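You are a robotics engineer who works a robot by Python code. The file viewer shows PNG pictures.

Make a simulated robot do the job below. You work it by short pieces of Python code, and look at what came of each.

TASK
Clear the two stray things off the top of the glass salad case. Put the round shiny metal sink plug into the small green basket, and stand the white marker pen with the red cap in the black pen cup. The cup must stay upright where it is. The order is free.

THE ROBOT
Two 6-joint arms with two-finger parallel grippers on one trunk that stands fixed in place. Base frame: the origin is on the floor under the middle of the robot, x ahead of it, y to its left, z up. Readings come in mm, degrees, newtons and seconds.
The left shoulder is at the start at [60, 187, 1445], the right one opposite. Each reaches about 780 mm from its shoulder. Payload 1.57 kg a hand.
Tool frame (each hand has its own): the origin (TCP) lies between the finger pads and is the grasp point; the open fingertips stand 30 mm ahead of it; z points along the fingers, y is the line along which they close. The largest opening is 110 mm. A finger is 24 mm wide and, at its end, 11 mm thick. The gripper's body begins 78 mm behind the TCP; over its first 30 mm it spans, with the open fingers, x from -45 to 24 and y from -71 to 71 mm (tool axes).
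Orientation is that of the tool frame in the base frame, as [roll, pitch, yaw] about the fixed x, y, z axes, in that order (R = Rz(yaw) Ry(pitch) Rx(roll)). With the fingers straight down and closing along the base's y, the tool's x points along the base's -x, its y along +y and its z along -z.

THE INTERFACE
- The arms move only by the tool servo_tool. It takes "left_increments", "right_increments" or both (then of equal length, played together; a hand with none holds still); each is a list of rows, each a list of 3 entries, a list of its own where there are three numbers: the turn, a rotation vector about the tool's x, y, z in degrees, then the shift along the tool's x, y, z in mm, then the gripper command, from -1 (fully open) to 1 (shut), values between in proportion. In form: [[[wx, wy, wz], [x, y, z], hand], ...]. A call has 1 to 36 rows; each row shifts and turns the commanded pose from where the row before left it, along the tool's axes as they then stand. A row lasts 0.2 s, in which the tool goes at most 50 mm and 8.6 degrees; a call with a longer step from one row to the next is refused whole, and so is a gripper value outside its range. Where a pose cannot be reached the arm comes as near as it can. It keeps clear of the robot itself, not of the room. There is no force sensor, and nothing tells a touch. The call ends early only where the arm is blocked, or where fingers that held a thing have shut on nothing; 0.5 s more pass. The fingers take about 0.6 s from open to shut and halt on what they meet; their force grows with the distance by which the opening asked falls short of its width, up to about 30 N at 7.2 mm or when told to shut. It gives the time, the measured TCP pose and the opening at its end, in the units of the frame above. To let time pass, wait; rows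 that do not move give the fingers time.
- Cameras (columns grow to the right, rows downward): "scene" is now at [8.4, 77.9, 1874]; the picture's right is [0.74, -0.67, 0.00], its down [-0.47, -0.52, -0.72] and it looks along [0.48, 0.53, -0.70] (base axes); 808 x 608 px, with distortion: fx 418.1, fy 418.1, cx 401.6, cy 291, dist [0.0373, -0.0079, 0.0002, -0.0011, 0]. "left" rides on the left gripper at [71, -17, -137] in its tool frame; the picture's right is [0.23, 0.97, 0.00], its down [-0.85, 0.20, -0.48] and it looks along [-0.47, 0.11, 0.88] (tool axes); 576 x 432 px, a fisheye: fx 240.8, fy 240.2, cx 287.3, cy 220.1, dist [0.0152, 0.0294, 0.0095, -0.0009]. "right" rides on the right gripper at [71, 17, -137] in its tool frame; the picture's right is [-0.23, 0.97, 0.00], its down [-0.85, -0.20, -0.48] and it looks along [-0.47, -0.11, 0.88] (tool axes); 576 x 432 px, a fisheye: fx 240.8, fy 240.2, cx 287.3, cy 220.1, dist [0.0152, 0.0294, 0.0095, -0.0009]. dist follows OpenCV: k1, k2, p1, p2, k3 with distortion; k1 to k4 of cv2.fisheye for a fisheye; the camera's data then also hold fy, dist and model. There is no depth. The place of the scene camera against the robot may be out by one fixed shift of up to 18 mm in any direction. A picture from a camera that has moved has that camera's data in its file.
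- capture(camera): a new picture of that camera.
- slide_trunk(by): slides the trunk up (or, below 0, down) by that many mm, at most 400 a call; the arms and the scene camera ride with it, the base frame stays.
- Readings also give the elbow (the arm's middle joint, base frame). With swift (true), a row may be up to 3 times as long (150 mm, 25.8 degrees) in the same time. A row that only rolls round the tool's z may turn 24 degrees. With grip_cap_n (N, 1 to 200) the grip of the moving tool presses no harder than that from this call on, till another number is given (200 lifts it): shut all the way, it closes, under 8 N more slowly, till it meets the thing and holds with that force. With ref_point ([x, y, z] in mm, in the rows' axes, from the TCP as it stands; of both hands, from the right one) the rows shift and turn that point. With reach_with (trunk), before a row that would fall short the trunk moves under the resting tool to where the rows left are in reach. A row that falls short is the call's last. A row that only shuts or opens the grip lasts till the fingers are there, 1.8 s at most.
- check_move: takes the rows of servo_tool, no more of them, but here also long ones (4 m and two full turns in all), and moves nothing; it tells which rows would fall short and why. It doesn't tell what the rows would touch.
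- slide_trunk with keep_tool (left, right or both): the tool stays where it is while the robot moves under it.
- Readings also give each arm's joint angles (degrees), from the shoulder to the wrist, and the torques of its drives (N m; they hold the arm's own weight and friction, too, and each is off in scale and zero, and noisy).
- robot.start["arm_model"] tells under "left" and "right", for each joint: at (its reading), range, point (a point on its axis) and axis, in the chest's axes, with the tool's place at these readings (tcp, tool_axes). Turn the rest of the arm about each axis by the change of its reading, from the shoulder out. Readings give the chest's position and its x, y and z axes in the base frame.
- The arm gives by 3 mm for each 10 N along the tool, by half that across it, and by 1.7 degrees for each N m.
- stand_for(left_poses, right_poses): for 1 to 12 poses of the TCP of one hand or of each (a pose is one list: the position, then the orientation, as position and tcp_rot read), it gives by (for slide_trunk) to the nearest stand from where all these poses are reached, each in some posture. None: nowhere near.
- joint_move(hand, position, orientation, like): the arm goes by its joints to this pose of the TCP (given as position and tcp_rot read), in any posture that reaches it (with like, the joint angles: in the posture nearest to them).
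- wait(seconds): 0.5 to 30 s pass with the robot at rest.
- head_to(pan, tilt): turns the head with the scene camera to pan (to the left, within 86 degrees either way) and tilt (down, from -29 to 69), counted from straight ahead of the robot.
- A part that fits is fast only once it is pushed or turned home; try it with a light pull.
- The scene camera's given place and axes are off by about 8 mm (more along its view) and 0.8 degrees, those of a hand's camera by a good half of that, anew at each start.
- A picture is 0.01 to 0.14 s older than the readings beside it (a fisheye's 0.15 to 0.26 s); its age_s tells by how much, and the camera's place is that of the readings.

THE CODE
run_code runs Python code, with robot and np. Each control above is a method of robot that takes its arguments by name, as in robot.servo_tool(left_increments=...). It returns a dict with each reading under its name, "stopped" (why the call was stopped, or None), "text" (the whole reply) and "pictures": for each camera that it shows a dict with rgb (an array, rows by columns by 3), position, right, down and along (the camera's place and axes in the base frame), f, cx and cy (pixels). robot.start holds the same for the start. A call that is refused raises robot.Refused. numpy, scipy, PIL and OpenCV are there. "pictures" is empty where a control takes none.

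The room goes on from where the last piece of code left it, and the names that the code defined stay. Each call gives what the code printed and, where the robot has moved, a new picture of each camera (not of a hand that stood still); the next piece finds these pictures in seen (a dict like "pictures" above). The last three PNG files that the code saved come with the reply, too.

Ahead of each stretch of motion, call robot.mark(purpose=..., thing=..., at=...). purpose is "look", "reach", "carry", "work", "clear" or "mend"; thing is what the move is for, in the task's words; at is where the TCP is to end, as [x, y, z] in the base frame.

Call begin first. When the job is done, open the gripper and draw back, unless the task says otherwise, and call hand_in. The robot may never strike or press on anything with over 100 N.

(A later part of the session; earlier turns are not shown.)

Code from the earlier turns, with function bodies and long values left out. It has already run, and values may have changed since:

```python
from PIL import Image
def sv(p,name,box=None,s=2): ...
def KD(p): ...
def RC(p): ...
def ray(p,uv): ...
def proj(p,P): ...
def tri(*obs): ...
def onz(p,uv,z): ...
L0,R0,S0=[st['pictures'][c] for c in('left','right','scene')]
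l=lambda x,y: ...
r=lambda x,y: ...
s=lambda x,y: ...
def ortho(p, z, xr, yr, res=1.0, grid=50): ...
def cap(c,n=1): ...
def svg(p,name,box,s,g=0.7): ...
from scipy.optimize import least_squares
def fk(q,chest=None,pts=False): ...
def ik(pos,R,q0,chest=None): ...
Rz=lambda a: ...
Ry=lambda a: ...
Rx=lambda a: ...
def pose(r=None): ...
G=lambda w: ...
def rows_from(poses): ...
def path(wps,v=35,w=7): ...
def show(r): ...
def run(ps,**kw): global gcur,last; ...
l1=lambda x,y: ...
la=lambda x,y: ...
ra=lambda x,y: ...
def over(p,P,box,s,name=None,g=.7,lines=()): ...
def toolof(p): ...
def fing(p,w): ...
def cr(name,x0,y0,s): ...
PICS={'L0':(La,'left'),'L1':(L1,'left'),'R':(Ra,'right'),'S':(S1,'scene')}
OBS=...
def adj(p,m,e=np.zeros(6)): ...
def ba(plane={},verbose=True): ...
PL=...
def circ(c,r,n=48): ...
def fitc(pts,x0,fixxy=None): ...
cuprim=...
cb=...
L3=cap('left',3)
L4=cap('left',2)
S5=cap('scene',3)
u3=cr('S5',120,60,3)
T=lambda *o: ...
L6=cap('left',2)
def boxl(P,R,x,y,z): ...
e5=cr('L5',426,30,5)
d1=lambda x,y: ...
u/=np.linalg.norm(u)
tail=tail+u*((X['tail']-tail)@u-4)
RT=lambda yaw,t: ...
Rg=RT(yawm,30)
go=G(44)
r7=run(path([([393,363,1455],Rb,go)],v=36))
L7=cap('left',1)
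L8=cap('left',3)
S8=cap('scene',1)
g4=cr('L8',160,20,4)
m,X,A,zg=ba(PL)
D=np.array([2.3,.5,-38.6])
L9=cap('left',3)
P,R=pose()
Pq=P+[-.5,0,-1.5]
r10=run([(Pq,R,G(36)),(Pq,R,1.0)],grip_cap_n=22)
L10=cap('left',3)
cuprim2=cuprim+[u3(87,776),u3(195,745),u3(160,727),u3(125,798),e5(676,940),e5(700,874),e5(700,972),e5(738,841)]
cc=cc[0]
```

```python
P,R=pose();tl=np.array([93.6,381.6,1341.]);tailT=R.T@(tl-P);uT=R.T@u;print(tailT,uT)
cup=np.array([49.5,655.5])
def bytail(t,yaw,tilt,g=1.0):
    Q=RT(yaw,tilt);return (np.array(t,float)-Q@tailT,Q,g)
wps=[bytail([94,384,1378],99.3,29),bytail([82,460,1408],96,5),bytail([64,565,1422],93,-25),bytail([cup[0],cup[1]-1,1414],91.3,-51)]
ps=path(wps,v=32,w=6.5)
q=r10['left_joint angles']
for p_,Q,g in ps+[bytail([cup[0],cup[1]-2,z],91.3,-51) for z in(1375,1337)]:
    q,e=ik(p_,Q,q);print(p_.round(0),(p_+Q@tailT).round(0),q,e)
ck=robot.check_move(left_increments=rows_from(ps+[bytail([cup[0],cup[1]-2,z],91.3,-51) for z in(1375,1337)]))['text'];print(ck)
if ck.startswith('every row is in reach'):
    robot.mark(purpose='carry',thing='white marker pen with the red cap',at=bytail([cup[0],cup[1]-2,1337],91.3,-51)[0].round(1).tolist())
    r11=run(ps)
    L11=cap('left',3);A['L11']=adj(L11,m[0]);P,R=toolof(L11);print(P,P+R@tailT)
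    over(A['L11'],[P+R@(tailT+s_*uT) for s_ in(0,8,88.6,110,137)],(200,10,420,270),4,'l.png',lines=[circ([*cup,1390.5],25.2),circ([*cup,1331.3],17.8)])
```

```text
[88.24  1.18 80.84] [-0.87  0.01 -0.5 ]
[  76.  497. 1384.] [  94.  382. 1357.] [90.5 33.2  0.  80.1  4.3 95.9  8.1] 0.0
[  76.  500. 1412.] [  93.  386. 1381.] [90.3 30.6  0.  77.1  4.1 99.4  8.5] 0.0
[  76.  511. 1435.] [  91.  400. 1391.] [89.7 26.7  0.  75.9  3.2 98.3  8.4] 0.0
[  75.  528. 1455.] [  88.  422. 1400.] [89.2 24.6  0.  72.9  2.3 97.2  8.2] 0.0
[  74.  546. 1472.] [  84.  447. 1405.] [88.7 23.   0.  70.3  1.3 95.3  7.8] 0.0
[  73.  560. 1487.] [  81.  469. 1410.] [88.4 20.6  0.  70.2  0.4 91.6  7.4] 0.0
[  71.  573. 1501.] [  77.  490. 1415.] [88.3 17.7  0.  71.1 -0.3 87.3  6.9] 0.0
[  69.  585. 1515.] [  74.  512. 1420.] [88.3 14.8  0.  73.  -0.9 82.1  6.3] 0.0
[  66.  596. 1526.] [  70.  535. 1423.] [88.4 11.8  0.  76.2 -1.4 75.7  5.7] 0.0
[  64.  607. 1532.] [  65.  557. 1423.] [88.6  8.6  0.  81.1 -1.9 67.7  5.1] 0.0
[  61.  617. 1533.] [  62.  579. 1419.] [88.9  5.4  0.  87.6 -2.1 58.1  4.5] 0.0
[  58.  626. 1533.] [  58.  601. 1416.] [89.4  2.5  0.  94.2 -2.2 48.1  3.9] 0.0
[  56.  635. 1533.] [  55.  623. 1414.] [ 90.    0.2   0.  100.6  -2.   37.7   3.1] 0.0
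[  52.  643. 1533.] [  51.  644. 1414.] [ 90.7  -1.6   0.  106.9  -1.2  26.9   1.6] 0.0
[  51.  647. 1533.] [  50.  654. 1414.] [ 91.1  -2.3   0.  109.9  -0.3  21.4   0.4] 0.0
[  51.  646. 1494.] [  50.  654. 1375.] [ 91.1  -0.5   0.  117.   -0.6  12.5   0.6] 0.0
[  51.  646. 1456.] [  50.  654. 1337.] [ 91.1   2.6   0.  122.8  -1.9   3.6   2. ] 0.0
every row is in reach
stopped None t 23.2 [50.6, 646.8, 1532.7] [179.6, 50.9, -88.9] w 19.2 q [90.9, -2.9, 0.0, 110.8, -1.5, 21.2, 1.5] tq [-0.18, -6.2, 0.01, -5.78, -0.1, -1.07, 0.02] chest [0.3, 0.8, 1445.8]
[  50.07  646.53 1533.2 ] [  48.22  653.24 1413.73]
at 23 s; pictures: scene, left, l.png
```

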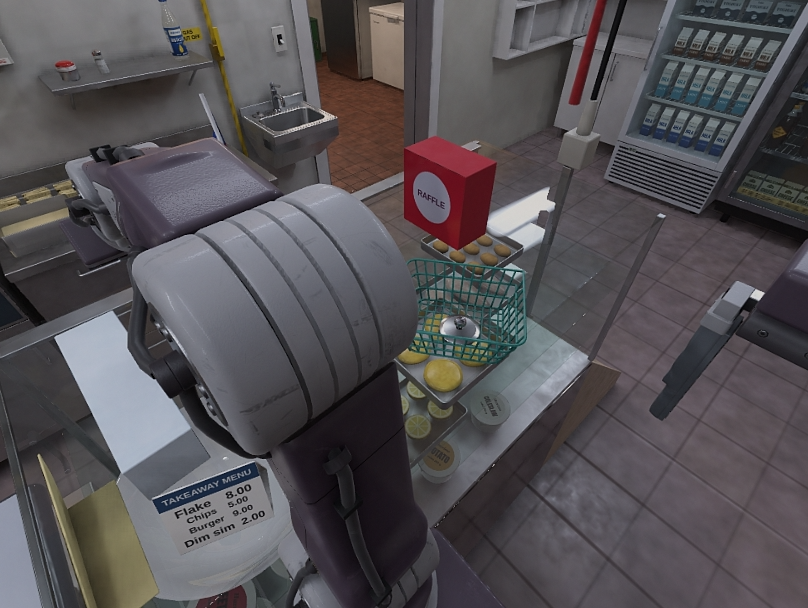

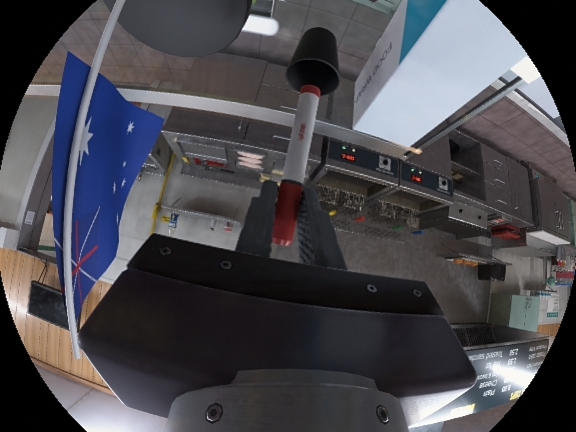

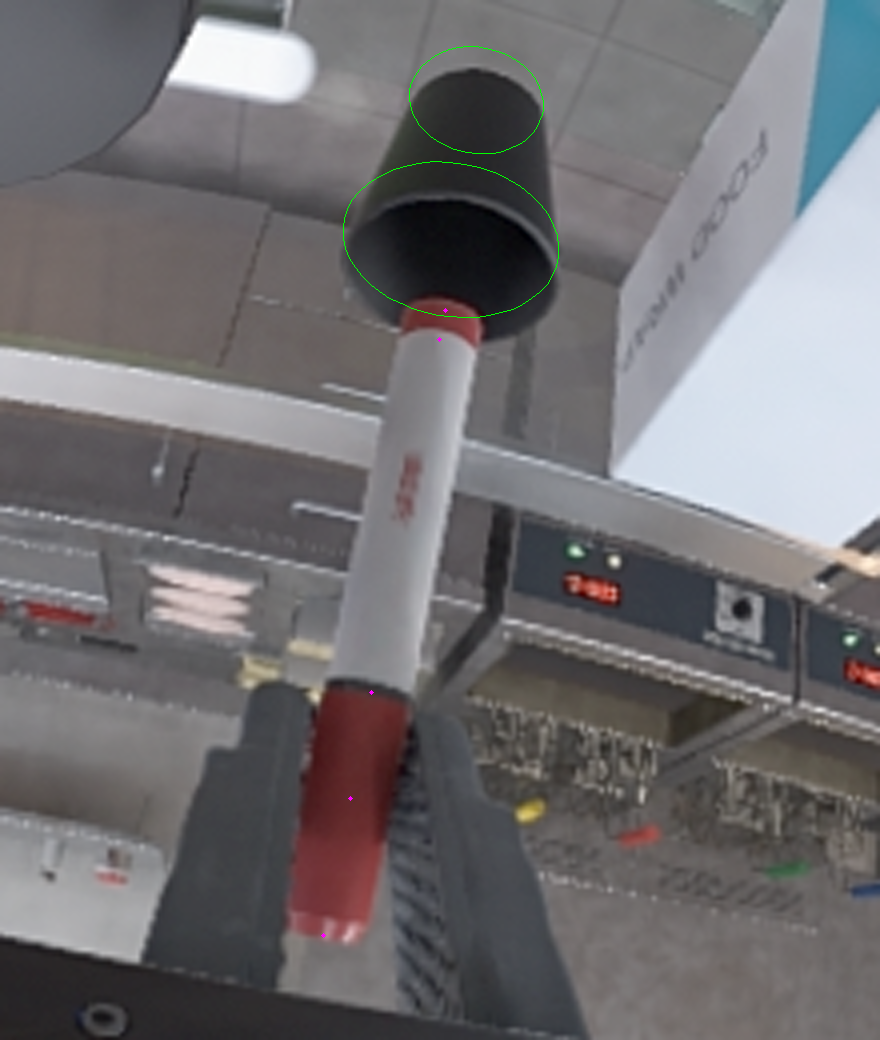

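```python
L11=cap('left',3);A['L11']=adj(L11,m[0]);h4=cr('L11',200,10,4)
print(L11['position'],toolof(L11)[0])
print('boxFR',proj(A['L11'],X['boxFR']),h4(611,472))
print('led',proj(A['L11'],X['led']),h4(575,551),h4(850,639))
over(A['L11'],[X['boxFR'],X['boxFL'],X['boxFR']*[1,1,0]+[0,0,1331],X['rod'],[205.8,576.5,1471.7],[194,712,1429.4],[201.8,666,1674]],(40,0,460,380),3,'l.png',lines=[circ([*cup,1390.5],25.2),circ([*cup,1331.3],17.8)])
rim11=[h4(341,262),h4(558,283),h4(440,194),h4(500,339),h4(380,208),h4(520,222),h4(375,312),h4(540,320)]
print(fitc(rim11,[49,660,1390,25]),fitc(rim11+cuprim2,[49,660,1390,25]))
lc=[circ([*cup,1390.5],25.2),circ([*cup,1331.3],17.8)]
Image.fromarray(np.vstack([np.hstack([over(A['L1'],[],(405,152,485,232),6,lines=lc),over(A['L0'],[],(380,140,440,200),8,lines=lc),over(A['S5'],[],(140,295,200,355),8,lines=lc)]),
np.hstack([over(A['L2'],[],(445,168,525,248),6,lines=lc),over(A['L5'],[],(516,175,576,235),8,lines=lc),over(A['L11'],[],(272,20,352,100),6,lines=lc)])])).save('o.png')
```

```text
[  69.4  494.7 1563.8] [  50.07  646.53 1533.2 ]
boxFR [[352.65 123.61]] ('L11', (352.25, 127.5))
led [[344.04 147.01]] ('L11', (343.25, 147.25)) ('L11', (412.0, 169.25))
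(array([  70.7,  491.4, 1565.9,    0. ]), np.float64(0.0)) (array([  48.5,  659.2, 1389.2,   25.5]), np.float64(6.9))
at 23 s; pictures: l.png, o.png
```

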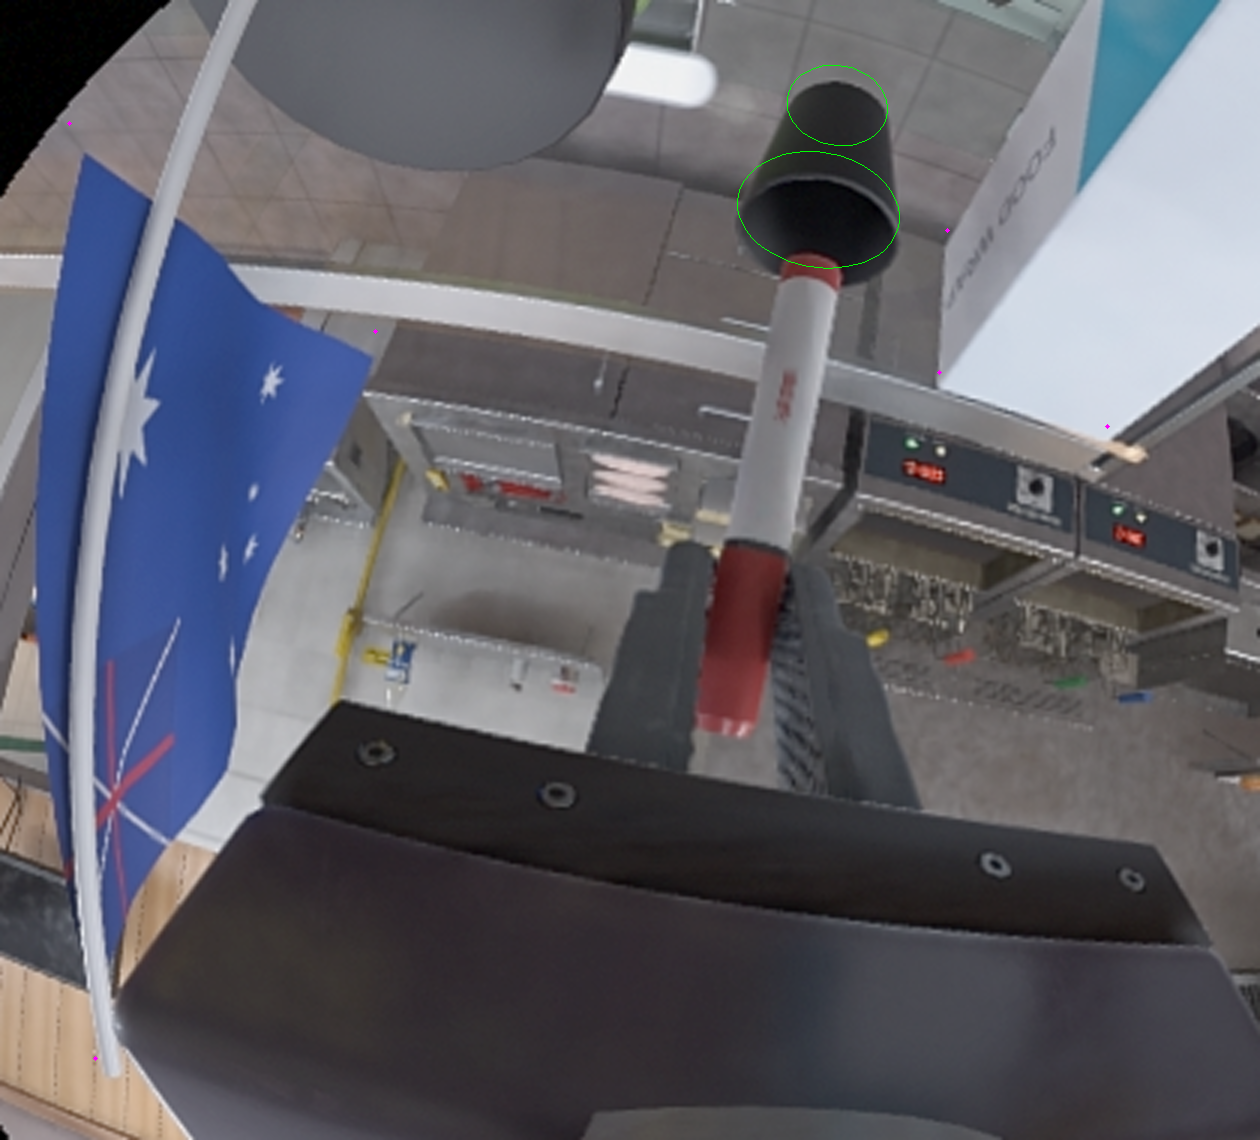

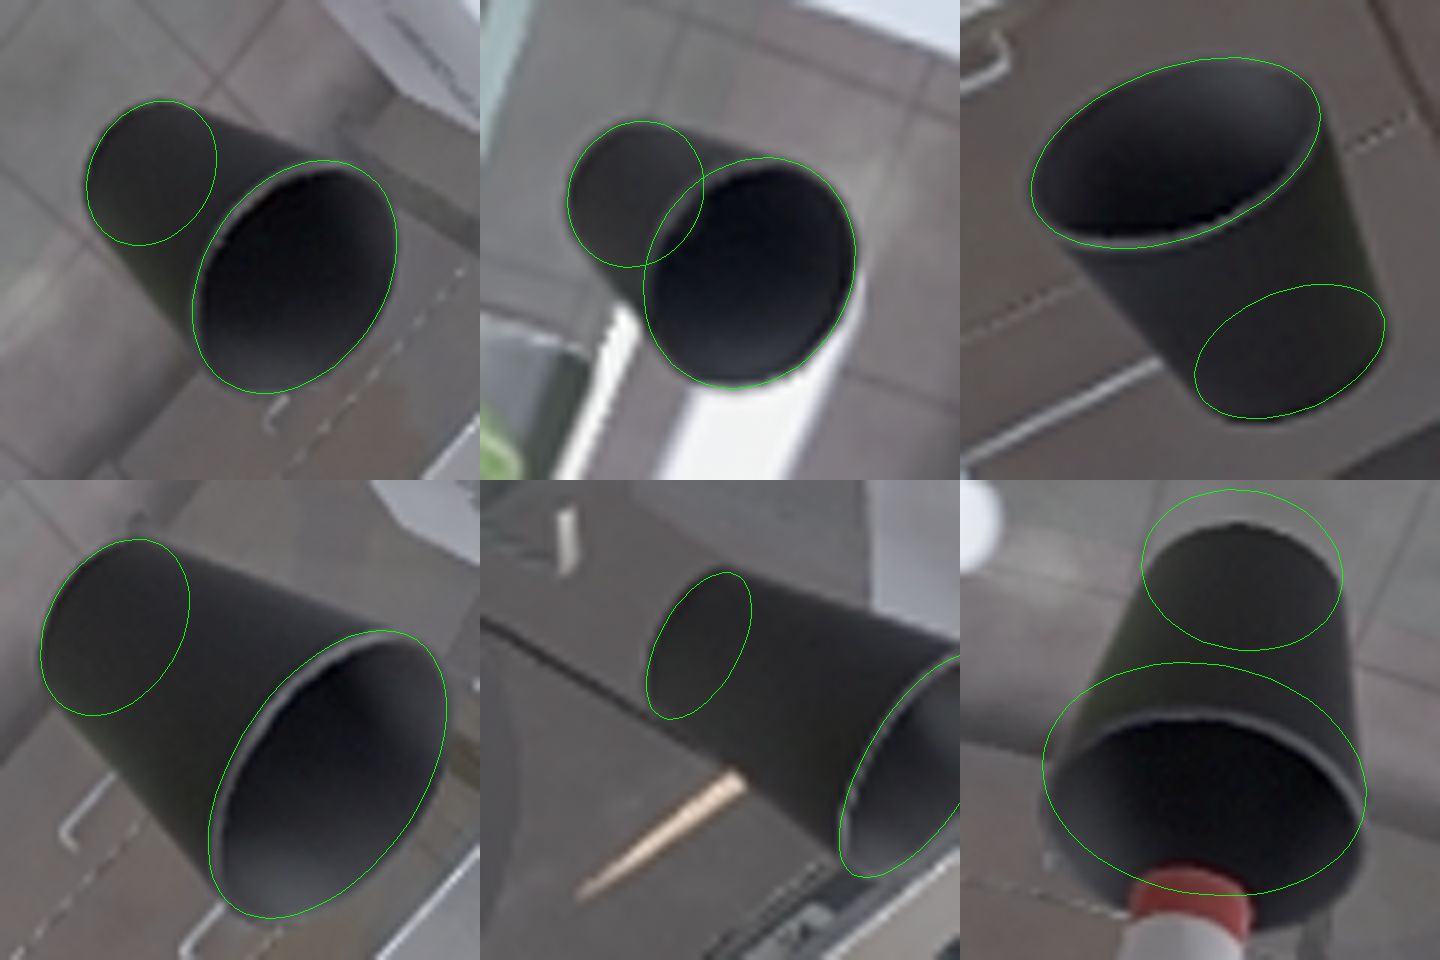

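```python
h3=cr('L11',40,0,3);k5=cr('L10',200,60,5)
LM11=[(X['boxFR'],h3(940,387),.5),(X['boxFL'],h3(1108,440),.7),(X['boxFR']*[1,1,0]+[0,0,1331],h3(945,245),1),(T(e5(578,1185),u3(460,580))[0],h3(85,153),1.5),(T(e5(483,1322),u3(336,532))[0],h3(373,357),3),([201.8,666,1674],h3(112,1075),3),(X['led'],h4(575,551),.7),([*cup,1390.3],h4(450,268),.7)]
def pnp(p,LM,extra=None):
    def f(e):
        q=adj(p,m[0],e);r_=[(proj(q,Xw)[0]-np.array(o[1]))/s_ for Xw,o,s_ in LM]
        return np.r_[np.concatenate(r_),e/np.array([6,6,6,.5,.5,.5])]
    o=least_squares(f,np.zeros(6));print('e',o.x,'sd',np.sqrt(np.diag(np.linalg.inv(o.jac.T@o.jac))),'\n res',o.fun[:-6]);return adj(p,m[0],o.x)
B11=pnp(L11,LM11)
svg(L10,'l.png',(90,20,530,270),3.5)
def fitz(p,pts,z):
    Q=np.array([onz(p,o[1],z) for o in pts])[:,:2];o=least_squares(lambda x:np.linalg.norm(Q-x[:2],axis=1)-x[2],[*Q.mean(0),25]);return o.x,np.abs(o.fun).max()
print(fitz(B11,rim11,1390.3))
for z in(1390,1394,1398):print(z,fitz(A['L11'],rim11,z))
```

```text
e [ 3.26 -4.4  -2.99 -0.08  0.26  0.05] sd [0.92 0.8  0.88 0.2  0.21 0.18] 
 res [-0.11 -0.03 -1.18 -0.54  0.63 -0.37 -1.11  0.3   0.84 -0.87  0.21 -0.56  0.32  0.69  1.02  0.42]
(array([ 49.66, 657.59,  25.32]), np.float64(0.7887201489465703))
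1390 (array([ 46.89, 665.68,  25.82]), np.float64(0.7664572120524653))
1394 (array([ 47.45, 661.74,  25.25]), np.float64(0.7766085492920567))
1398 (array([ 47.98, 657.72,  24.64]), np.float64(0.7540846689428093))
at 23 s; pictures: l.png
```

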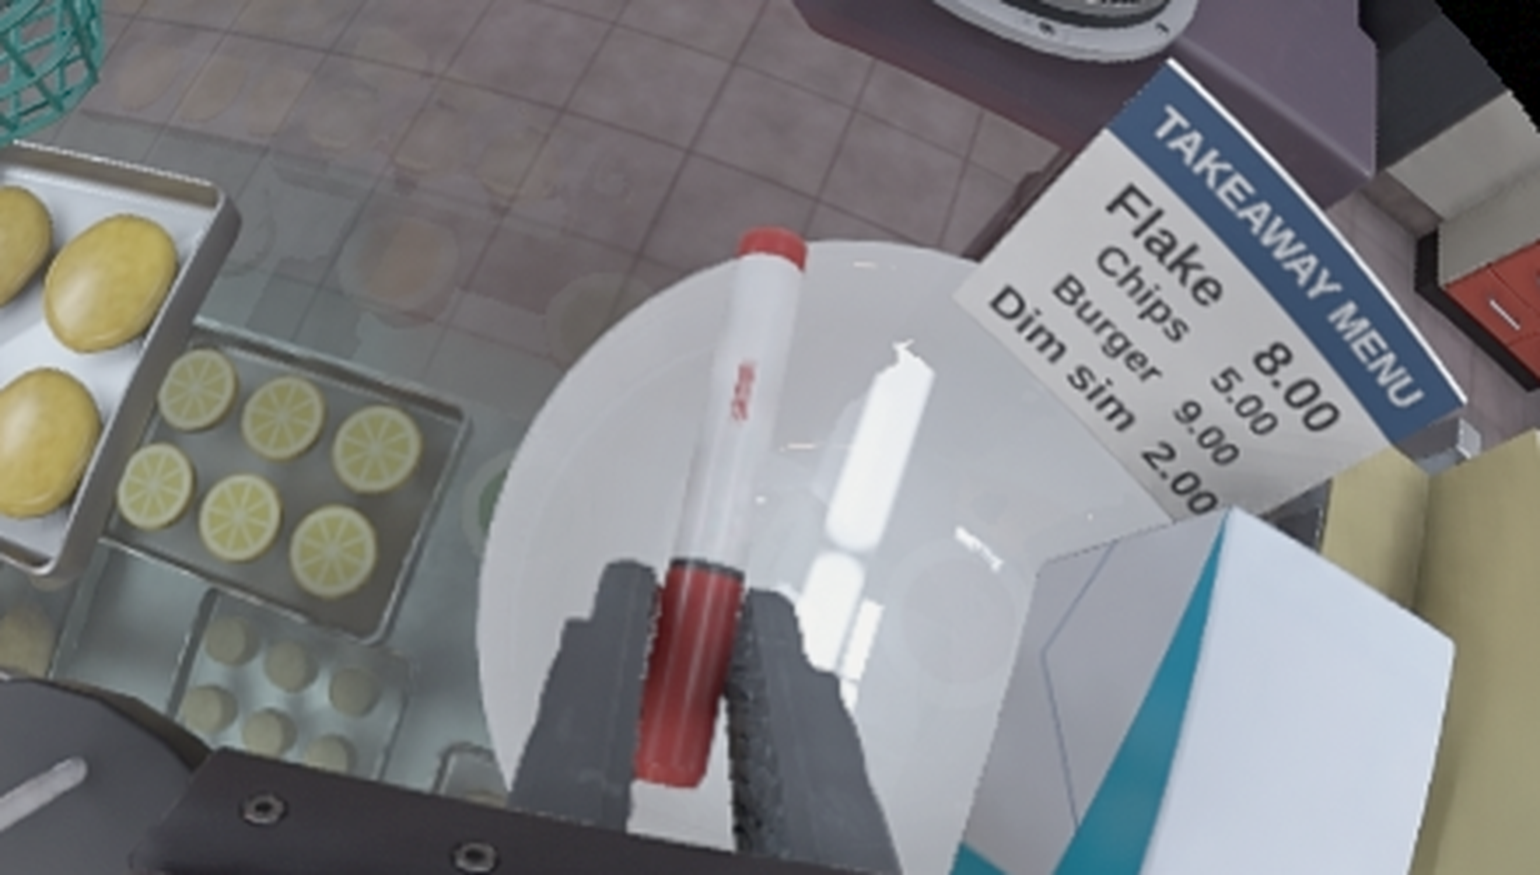

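```python
k3=cr('L10',90,20,3.5)
LM10=[(X['menuTR'],k3(1172,58),.6),(X['menuTL'],k3(1468,401),.8),(X['menubot'],k3(952,296),.6),(X['boxNR'],k3(1230,506),.6),(X['boxNL'],k3(1454,648),.8),(X['boxNRbot'],k3(1040,564),.8),(X['lem11'],k3(376,448),.7),(X['lem21'],k3(284,417),.7),(X['lem22'],k3(240,517),.7),(X['rod'],k3(76,770),1)]
B10=pnp(L10,LM10)
tc=onz(B10,k5(553,171)[1],1340.3);jc=onz(B10,k5(460,613)[1],1341.2);print(tc,jc,np.linalg.norm(jc-tc),np.linalg.norm(X['join']-X['tail']))
tocam=lambda p,Xw:RC(p).T@(Xw-p['position']);fromcam=lambda p,Xc:p['position']+RC(p)@Xc
tcC,jcC=tocam(B10,tc),tocam(B10,jc)
def marker(p):
    a,b=fromcam(p,tcC),fromcam(p,jcC);ax=(b-a)/np.linalg.norm(b-a);return a-4*ax,ax
te,ax=marker(B11);print(te,ax)
print(proj(B11,fromcam(B11,tcC)),h4(442,331))
```

```text
e [ 3.   -0.65 -1.03  0.19  0.31  0.1 ] sd [0.69 0.76 0.45 0.17 0.12 0.15] 
 res [-2.38  2.2   3.03 -1.71  0.96  0.23 -1.27  1.91  2.03 -2.35  0.66  0.25 -0.29 -0.01 -1.05  0.   -0.77 -1.4  -0.04 -1.42]
[  93.6  388.9 1340.3] [  81.2  469.  1341.2] 81.05911423152861 84.50822038229906
[  50.2   648.49 1414.32] [0.01 0.16 0.99]
[[310.09  93.7 ]] ('L11', (310.0, 92.25))
at 23 s; pictures: none, as the robot has not moved
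```

```python
P,R=pose();t0=P+R@tailT;print(t0)
r12=run([bytail(t0+[-.3,4,-7],91.2,-50.7),bytail(t0+[-.5,6,-25],91.2,-50),bytail(t0+[-.5,6,-42],91.2,-49.3),bytail(t0+[-.5,6,-50],91.2,-49)])
L12=cap('left',3);svg(L12,'l.png',(200,20,460,270),4.5,.55)
```

```text
[  48.72  653.85 1413.25]
stopped None t 24.2 [48.3, 656.2, 1483.3] [180.0, 49.3, -89.1] w 19.2 q [91.6, 2.2, 0.0, 115.3, 2.5, 13.1, -2.9] tq [0.35, -6.74, -0.02, -5.93, 0.01, -0.92, -0.03] chest [0.4, 1.2, 1445.8]
at 24 s; pictures: scene, left, l.png
```

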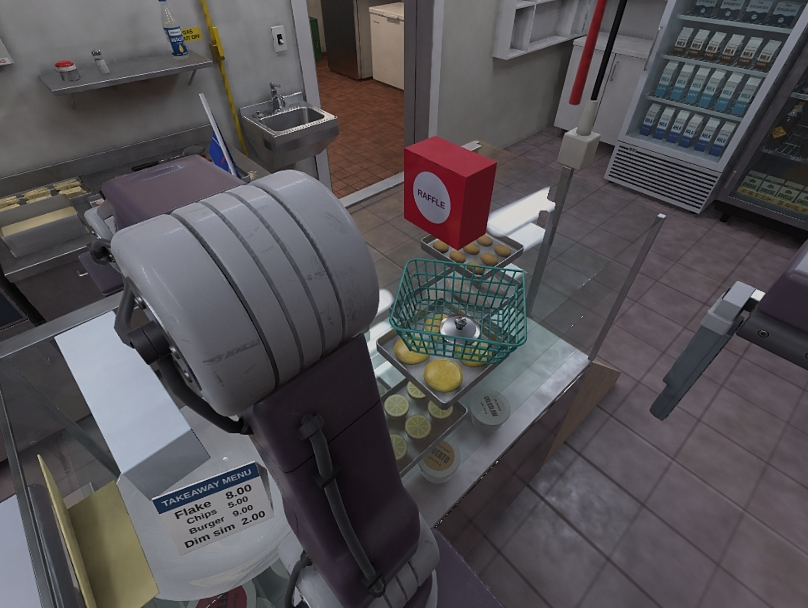

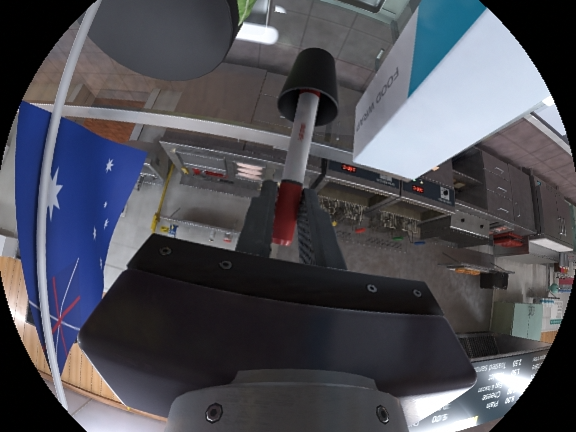

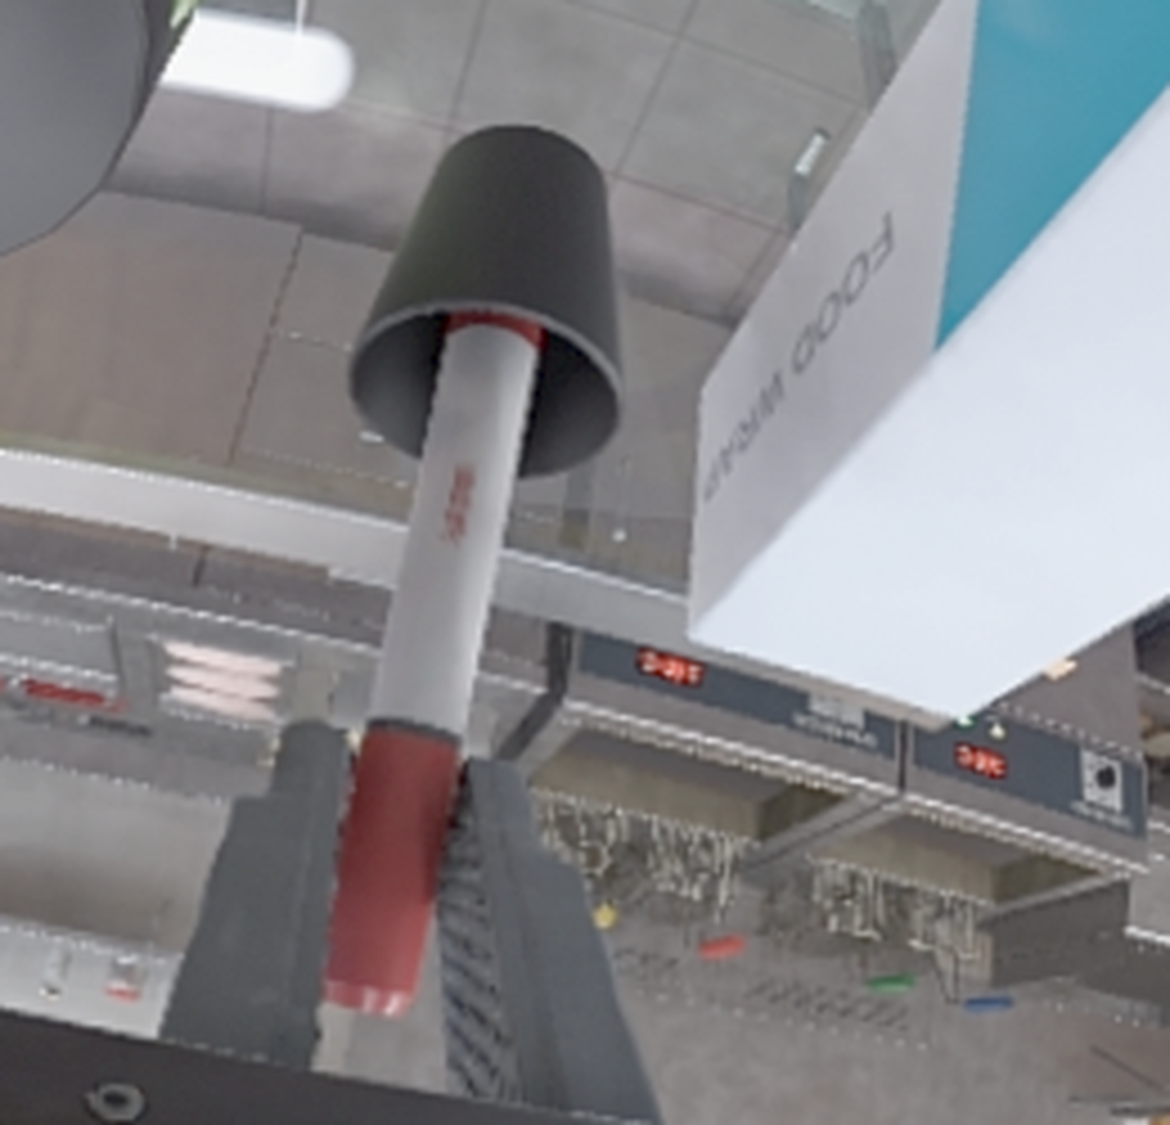

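```python
j4=cr('L12',200,20,4.5)
LM12=[(X['boxFR'],j4(690,636),.5),(X['boxFL'],j4(958,719),.8),(X['boxFR']*[1,1,0]+[0,0,1331],j4(701,391),1),([49.6,656.5,1390.3],j4(486,389),.7),(LM11[3][0],('L12',(21,102)),2),(LM11[4][0],('L12',(146.5,150)),3)]
B12=pnp(L12,LM12);te,ax=marker(B12);te=te-1.5*ax;print(te,ax)
dz=float(np.clip(1337.5-te[2],-27,-20));dy=float(np.clip(653.5-te[1],-3,3));print(dy,dz)
P,R=pose();t0=P+R@tailT
r13=run([bytail(t0+[0,dy*k,dz*k],91.2,-49+k) for k in(.4,.75,.93,1)])
L13=cap('left',3);svg(L13,'l.png',(200,20,460,270),4.5,.55)
```

```text
e [ 0.54 -5.02  2.19 -0.11 -0.06 -0.02] sd [1.53 1.01 1.23 0.37 0.29 0.31] 
 res [-0.33  0.69  0.26 -1.56  0.9  -1.75 -0.32  1.95 -0.66 -1.15  1.25 -0.8 ]
[  49.37  654.77 1369.42] [0.   0.18 0.98]
-1.272158009374266 -27.0
stopped None t 25.5 [48.6, 656.9, 1455.7] [-179.9, 47.9, -88.7] w 19.2 q [91.4, 4.9, 0.0, 117.4, 0.6, 9.8, -0.6] tq [0.55, -6.84, 0.01, -5.4, -0.01, -1.1, -0.01] chest [0.4, 1.1, 1445.8]
at 25 s; pictures: scene, left, l.png
```

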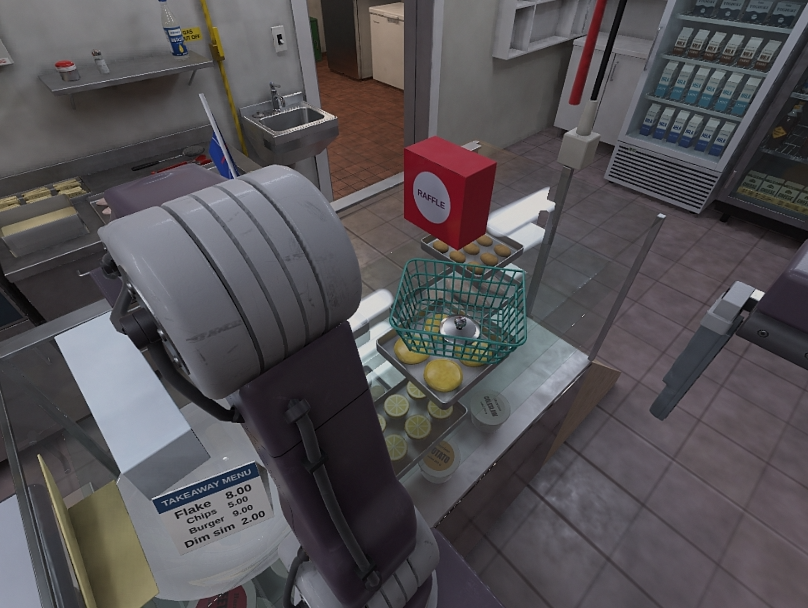

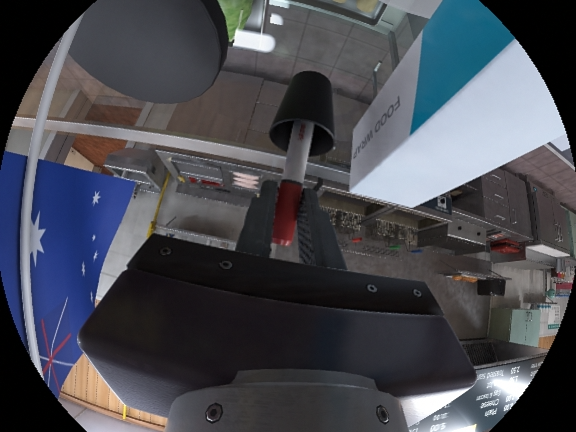

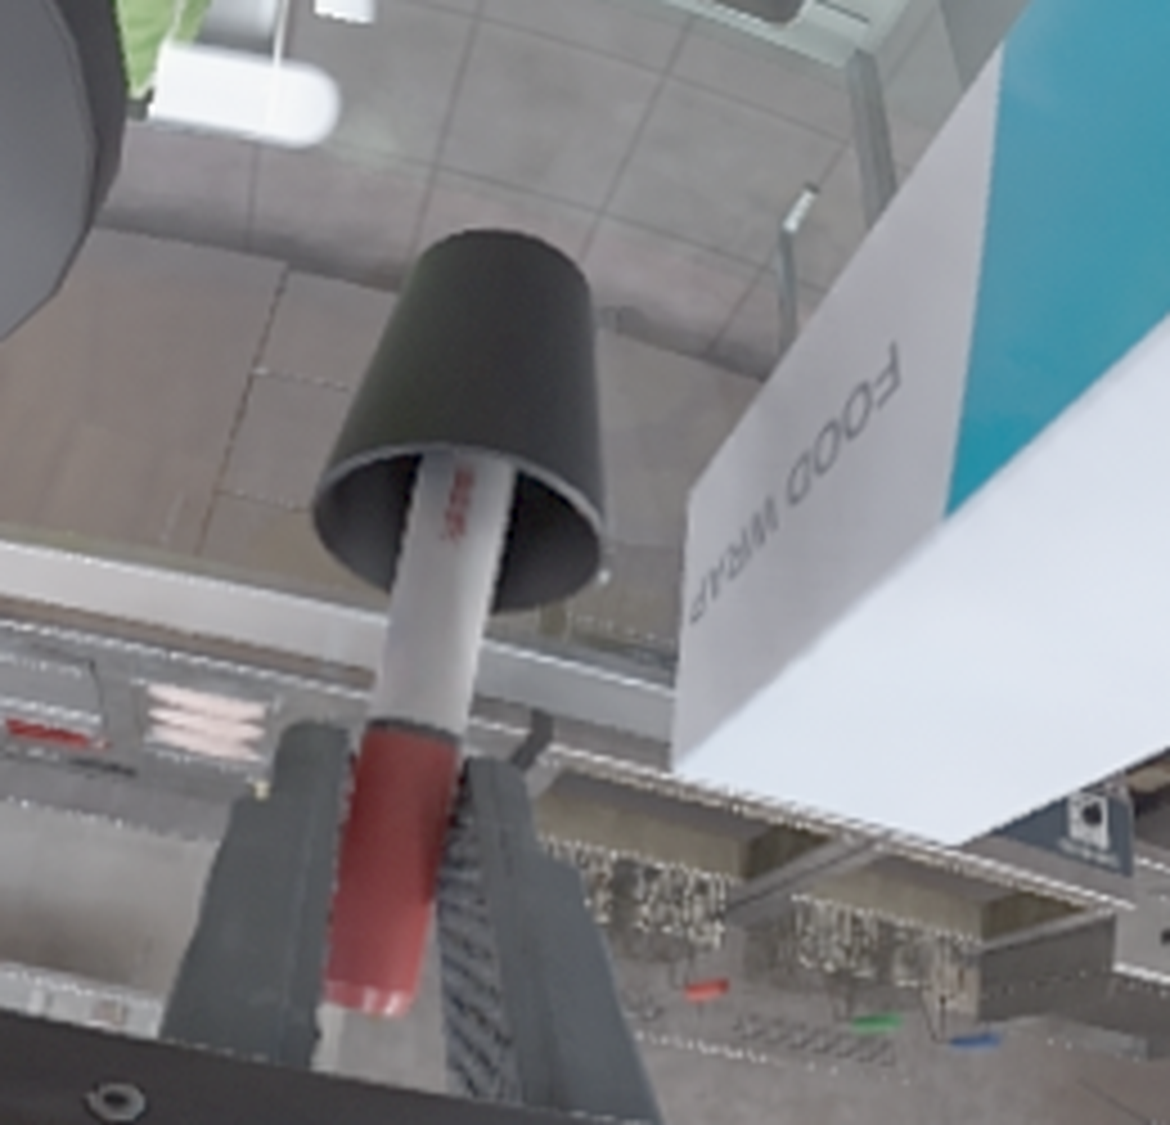

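```python
j4=cr('L13',200,20,4.5)
LM=[(X['boxFR'],j4(673,771),.7),(X['boxFL'],j4(957,845),1),(X['boxFR']*[1,1,0]+[0,0,1331],j4(689,492),1)]
rim=[j4(312,508),j4(607,543),j4(440,443),j4(510,611),j4(355,458),j4(550,472),j4(350,572),j4(578,590)];bot=[j4(495,229),j4(445,241),j4(550,247),j4(580,273)]
def f(e):
    q=adj(L13,m[0],e);r_=[(proj(q,Xw)[0]-np.array(o[1]))/s_ for Xw,o,s_ in LM]
    def rad(o,z):
        a,d=ray(q,o[1]);return np.linalg.norm((a+d*(z-a[2])/d[2])[:2]-[49.6,656])
    return np.r_[np.concatenate(r_),[(rad(o,1390.3)-25.2)/.7 for o in rim],[(rad(o,1331.3)-17.8)/1 for o in bot],e/np.array([5,5,5,.3,.3,.3])]
o=least_squares(f,np.zeros(6));print(o.x,o.fun);B13=adj(L13,m[0],o.x);te,ax=marker(B13);print(te-1.5*ax,ax,fromcam(B13,jcC))
P,R=pose();print(P+R@tailT)
```

```text
[ 0.78 -4.76 -2.55 -0.07  0.16  0.02] [ 0.31  1.78 -0.56 -0.41  0.85 -0.42 -0.07  0.36 -0.05  0.44 -0.27  0.37  0.73  0.04  0.45 -0.35  0.01  0.26  0.16 -0.95 -0.51 -0.23  0.52  0.06]
[  48.59  654.16 1336.39] [0.01 0.21 0.98] [  49.04  671.98 1421.09]
[  47.54  657.7  1336.03]
at 25 s; pictures: none, as the robot has not moved
```

```python
P,R=pose();go=G(50)
robot.mark(purpose='clear',thing='white marker pen with the red cap',at=[52,570,1560])
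r14=run([(P,R,G(26)),(P,R,go)])
P,R=pose()
ps=path([(P-45*R[:,2]+[0,0,5],RT(91.2,-45),go),([52,570,1560],RT(91.2,-30),go)],v=32)
ck=robot.check_move(left_increments=rows_from(ps))['text'];print(ck)
if ck.startswith('every row is in reach'): r15=run(ps)
L15=cap('left',3);A['L15']=adj(L15,m[0]);over(A['L15'],[X['boxFR'],X['boxFL'],X['rod']],(90,0,490,280),3.5,'l.png',lines=lc)
S15=cap('scene',2);svg(S15,'s.png',(370,230,560,390),5)
```

```text
stopped None t 26.4 [48.3, 656.5, 1455.7] [-179.8, 47.8, -88.6] w 50.2 q [91.5, 4.9, 0.0, 117.4, 0.9, 10.0, -0.9] tq [0.14, -6.9, 0.02, -5.49, -0.06, -0.98, -0.01] chest [0.3, 1.2, 1445.8]
every row is in reach
stopped None t 28.1 [53.1, 569.9, 1560.2] [179.9, 29.9, -88.7] w 50.2 q [90.9, -4.8, 0.0, 93.3, -0.4, 61.7, 0.6] tq [0.0, -4.61, 0.01, -5.78, -0.06, -0.56, 0.0] chest [0.3, 0.8, 1445.8]
at 28 s; pictures: scene, left, l.png, s.png
```

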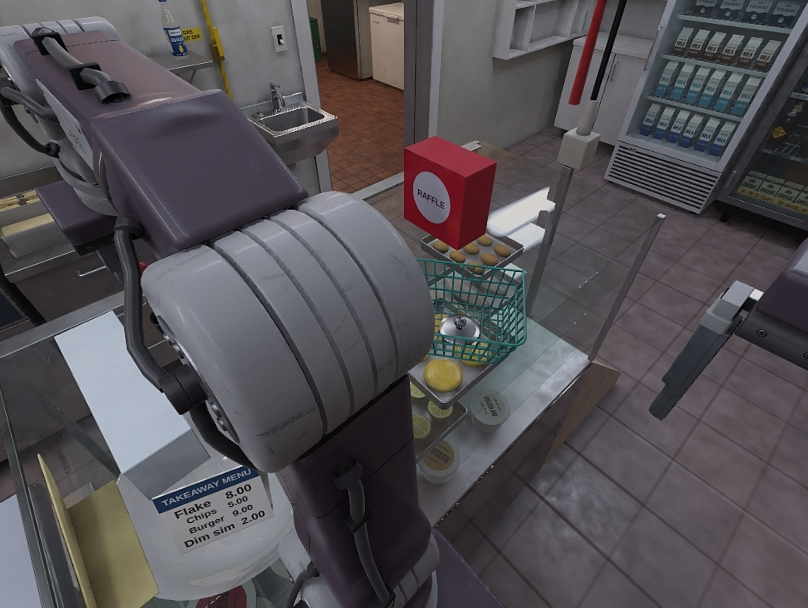

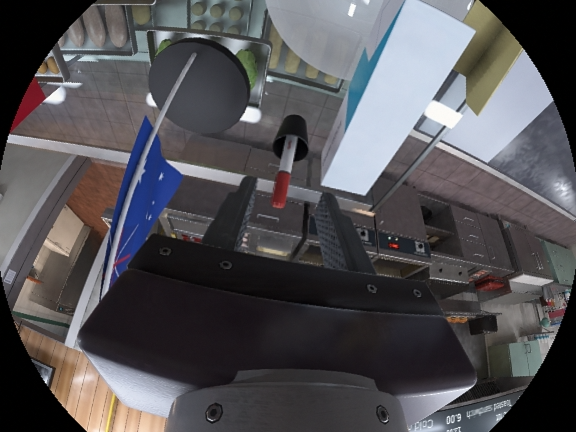

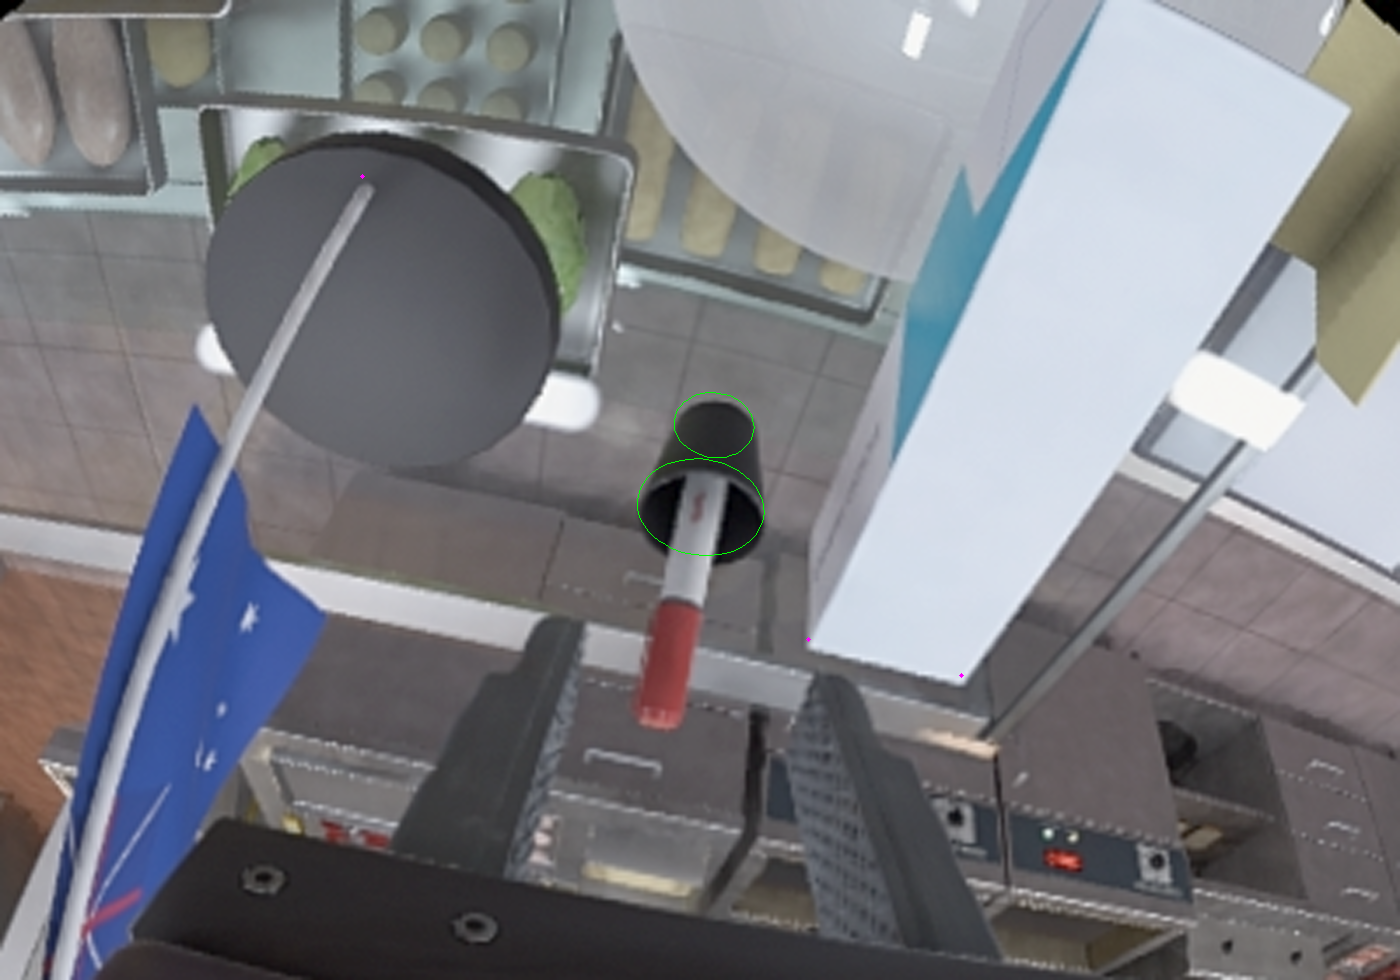

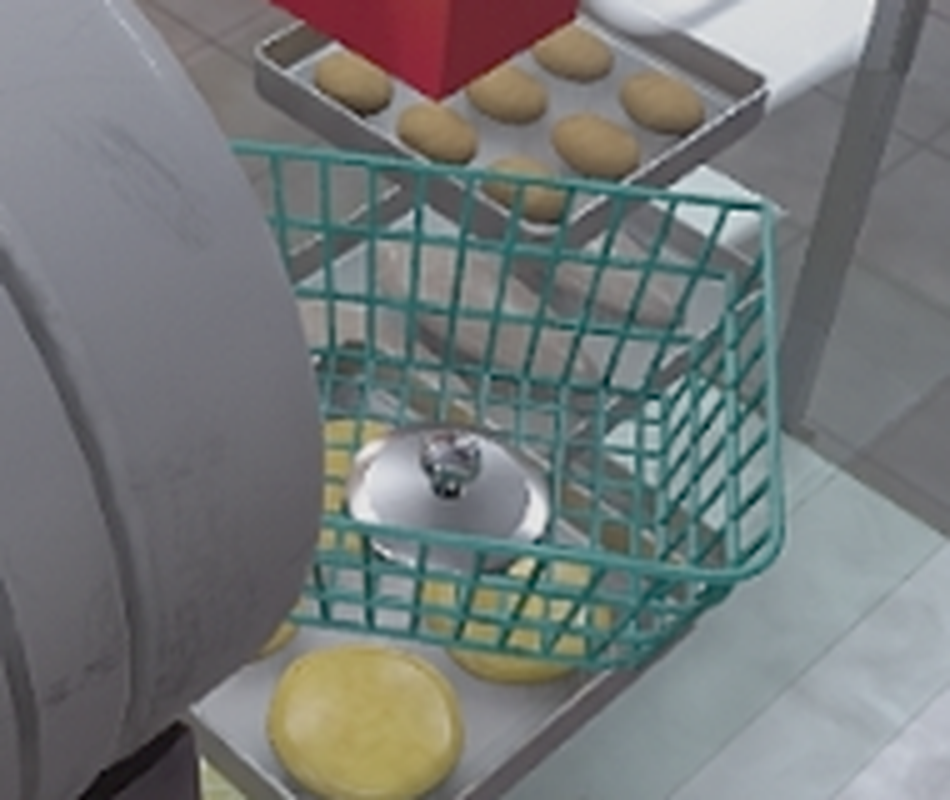

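```python
robot.wait(seconds=1.0)
L16=cap('left',3)
Image.fromarray(np.hstack([over(L15,[],(250,100,340,220),6),over(L16,[],(250,100,340,220),6)])).save('o.png')
```

```text
at 29 s; pictures: scene, o.png
```

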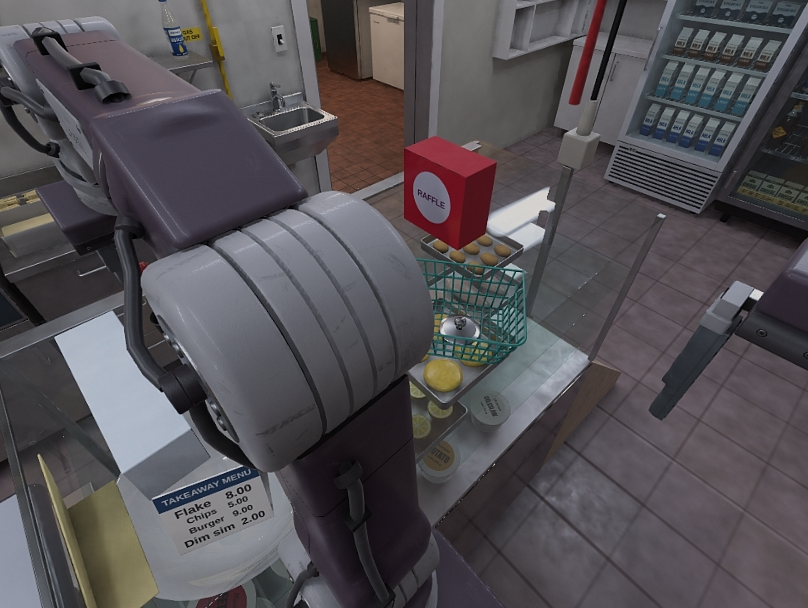

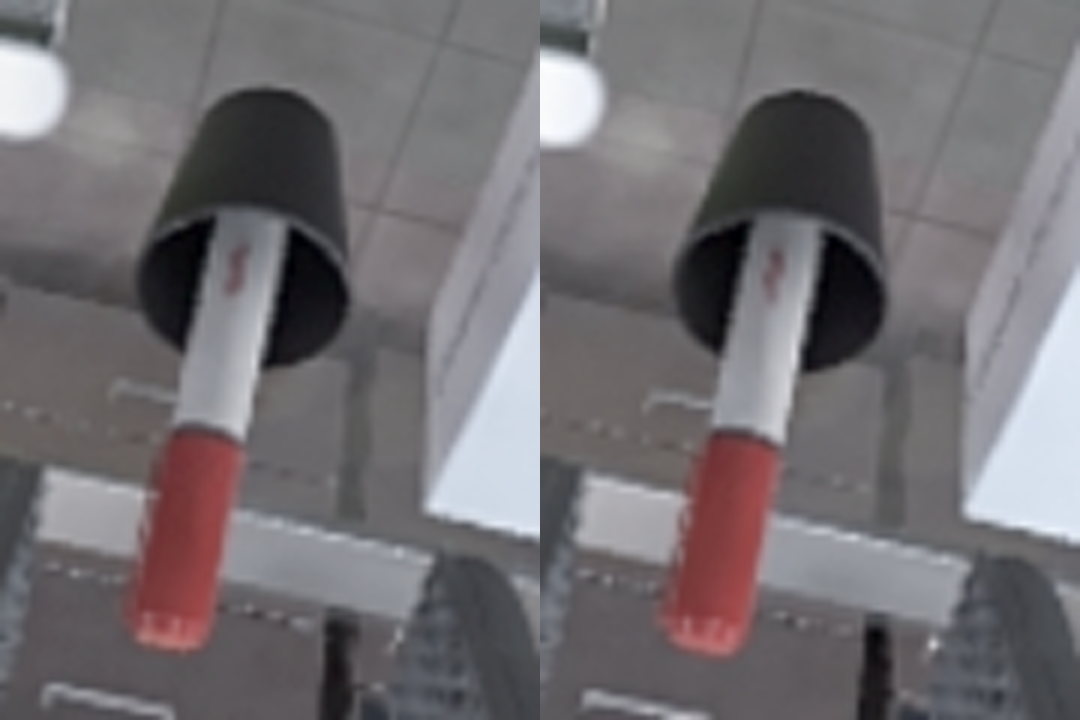

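Request:
hand_in()

```text
Handed in.
```

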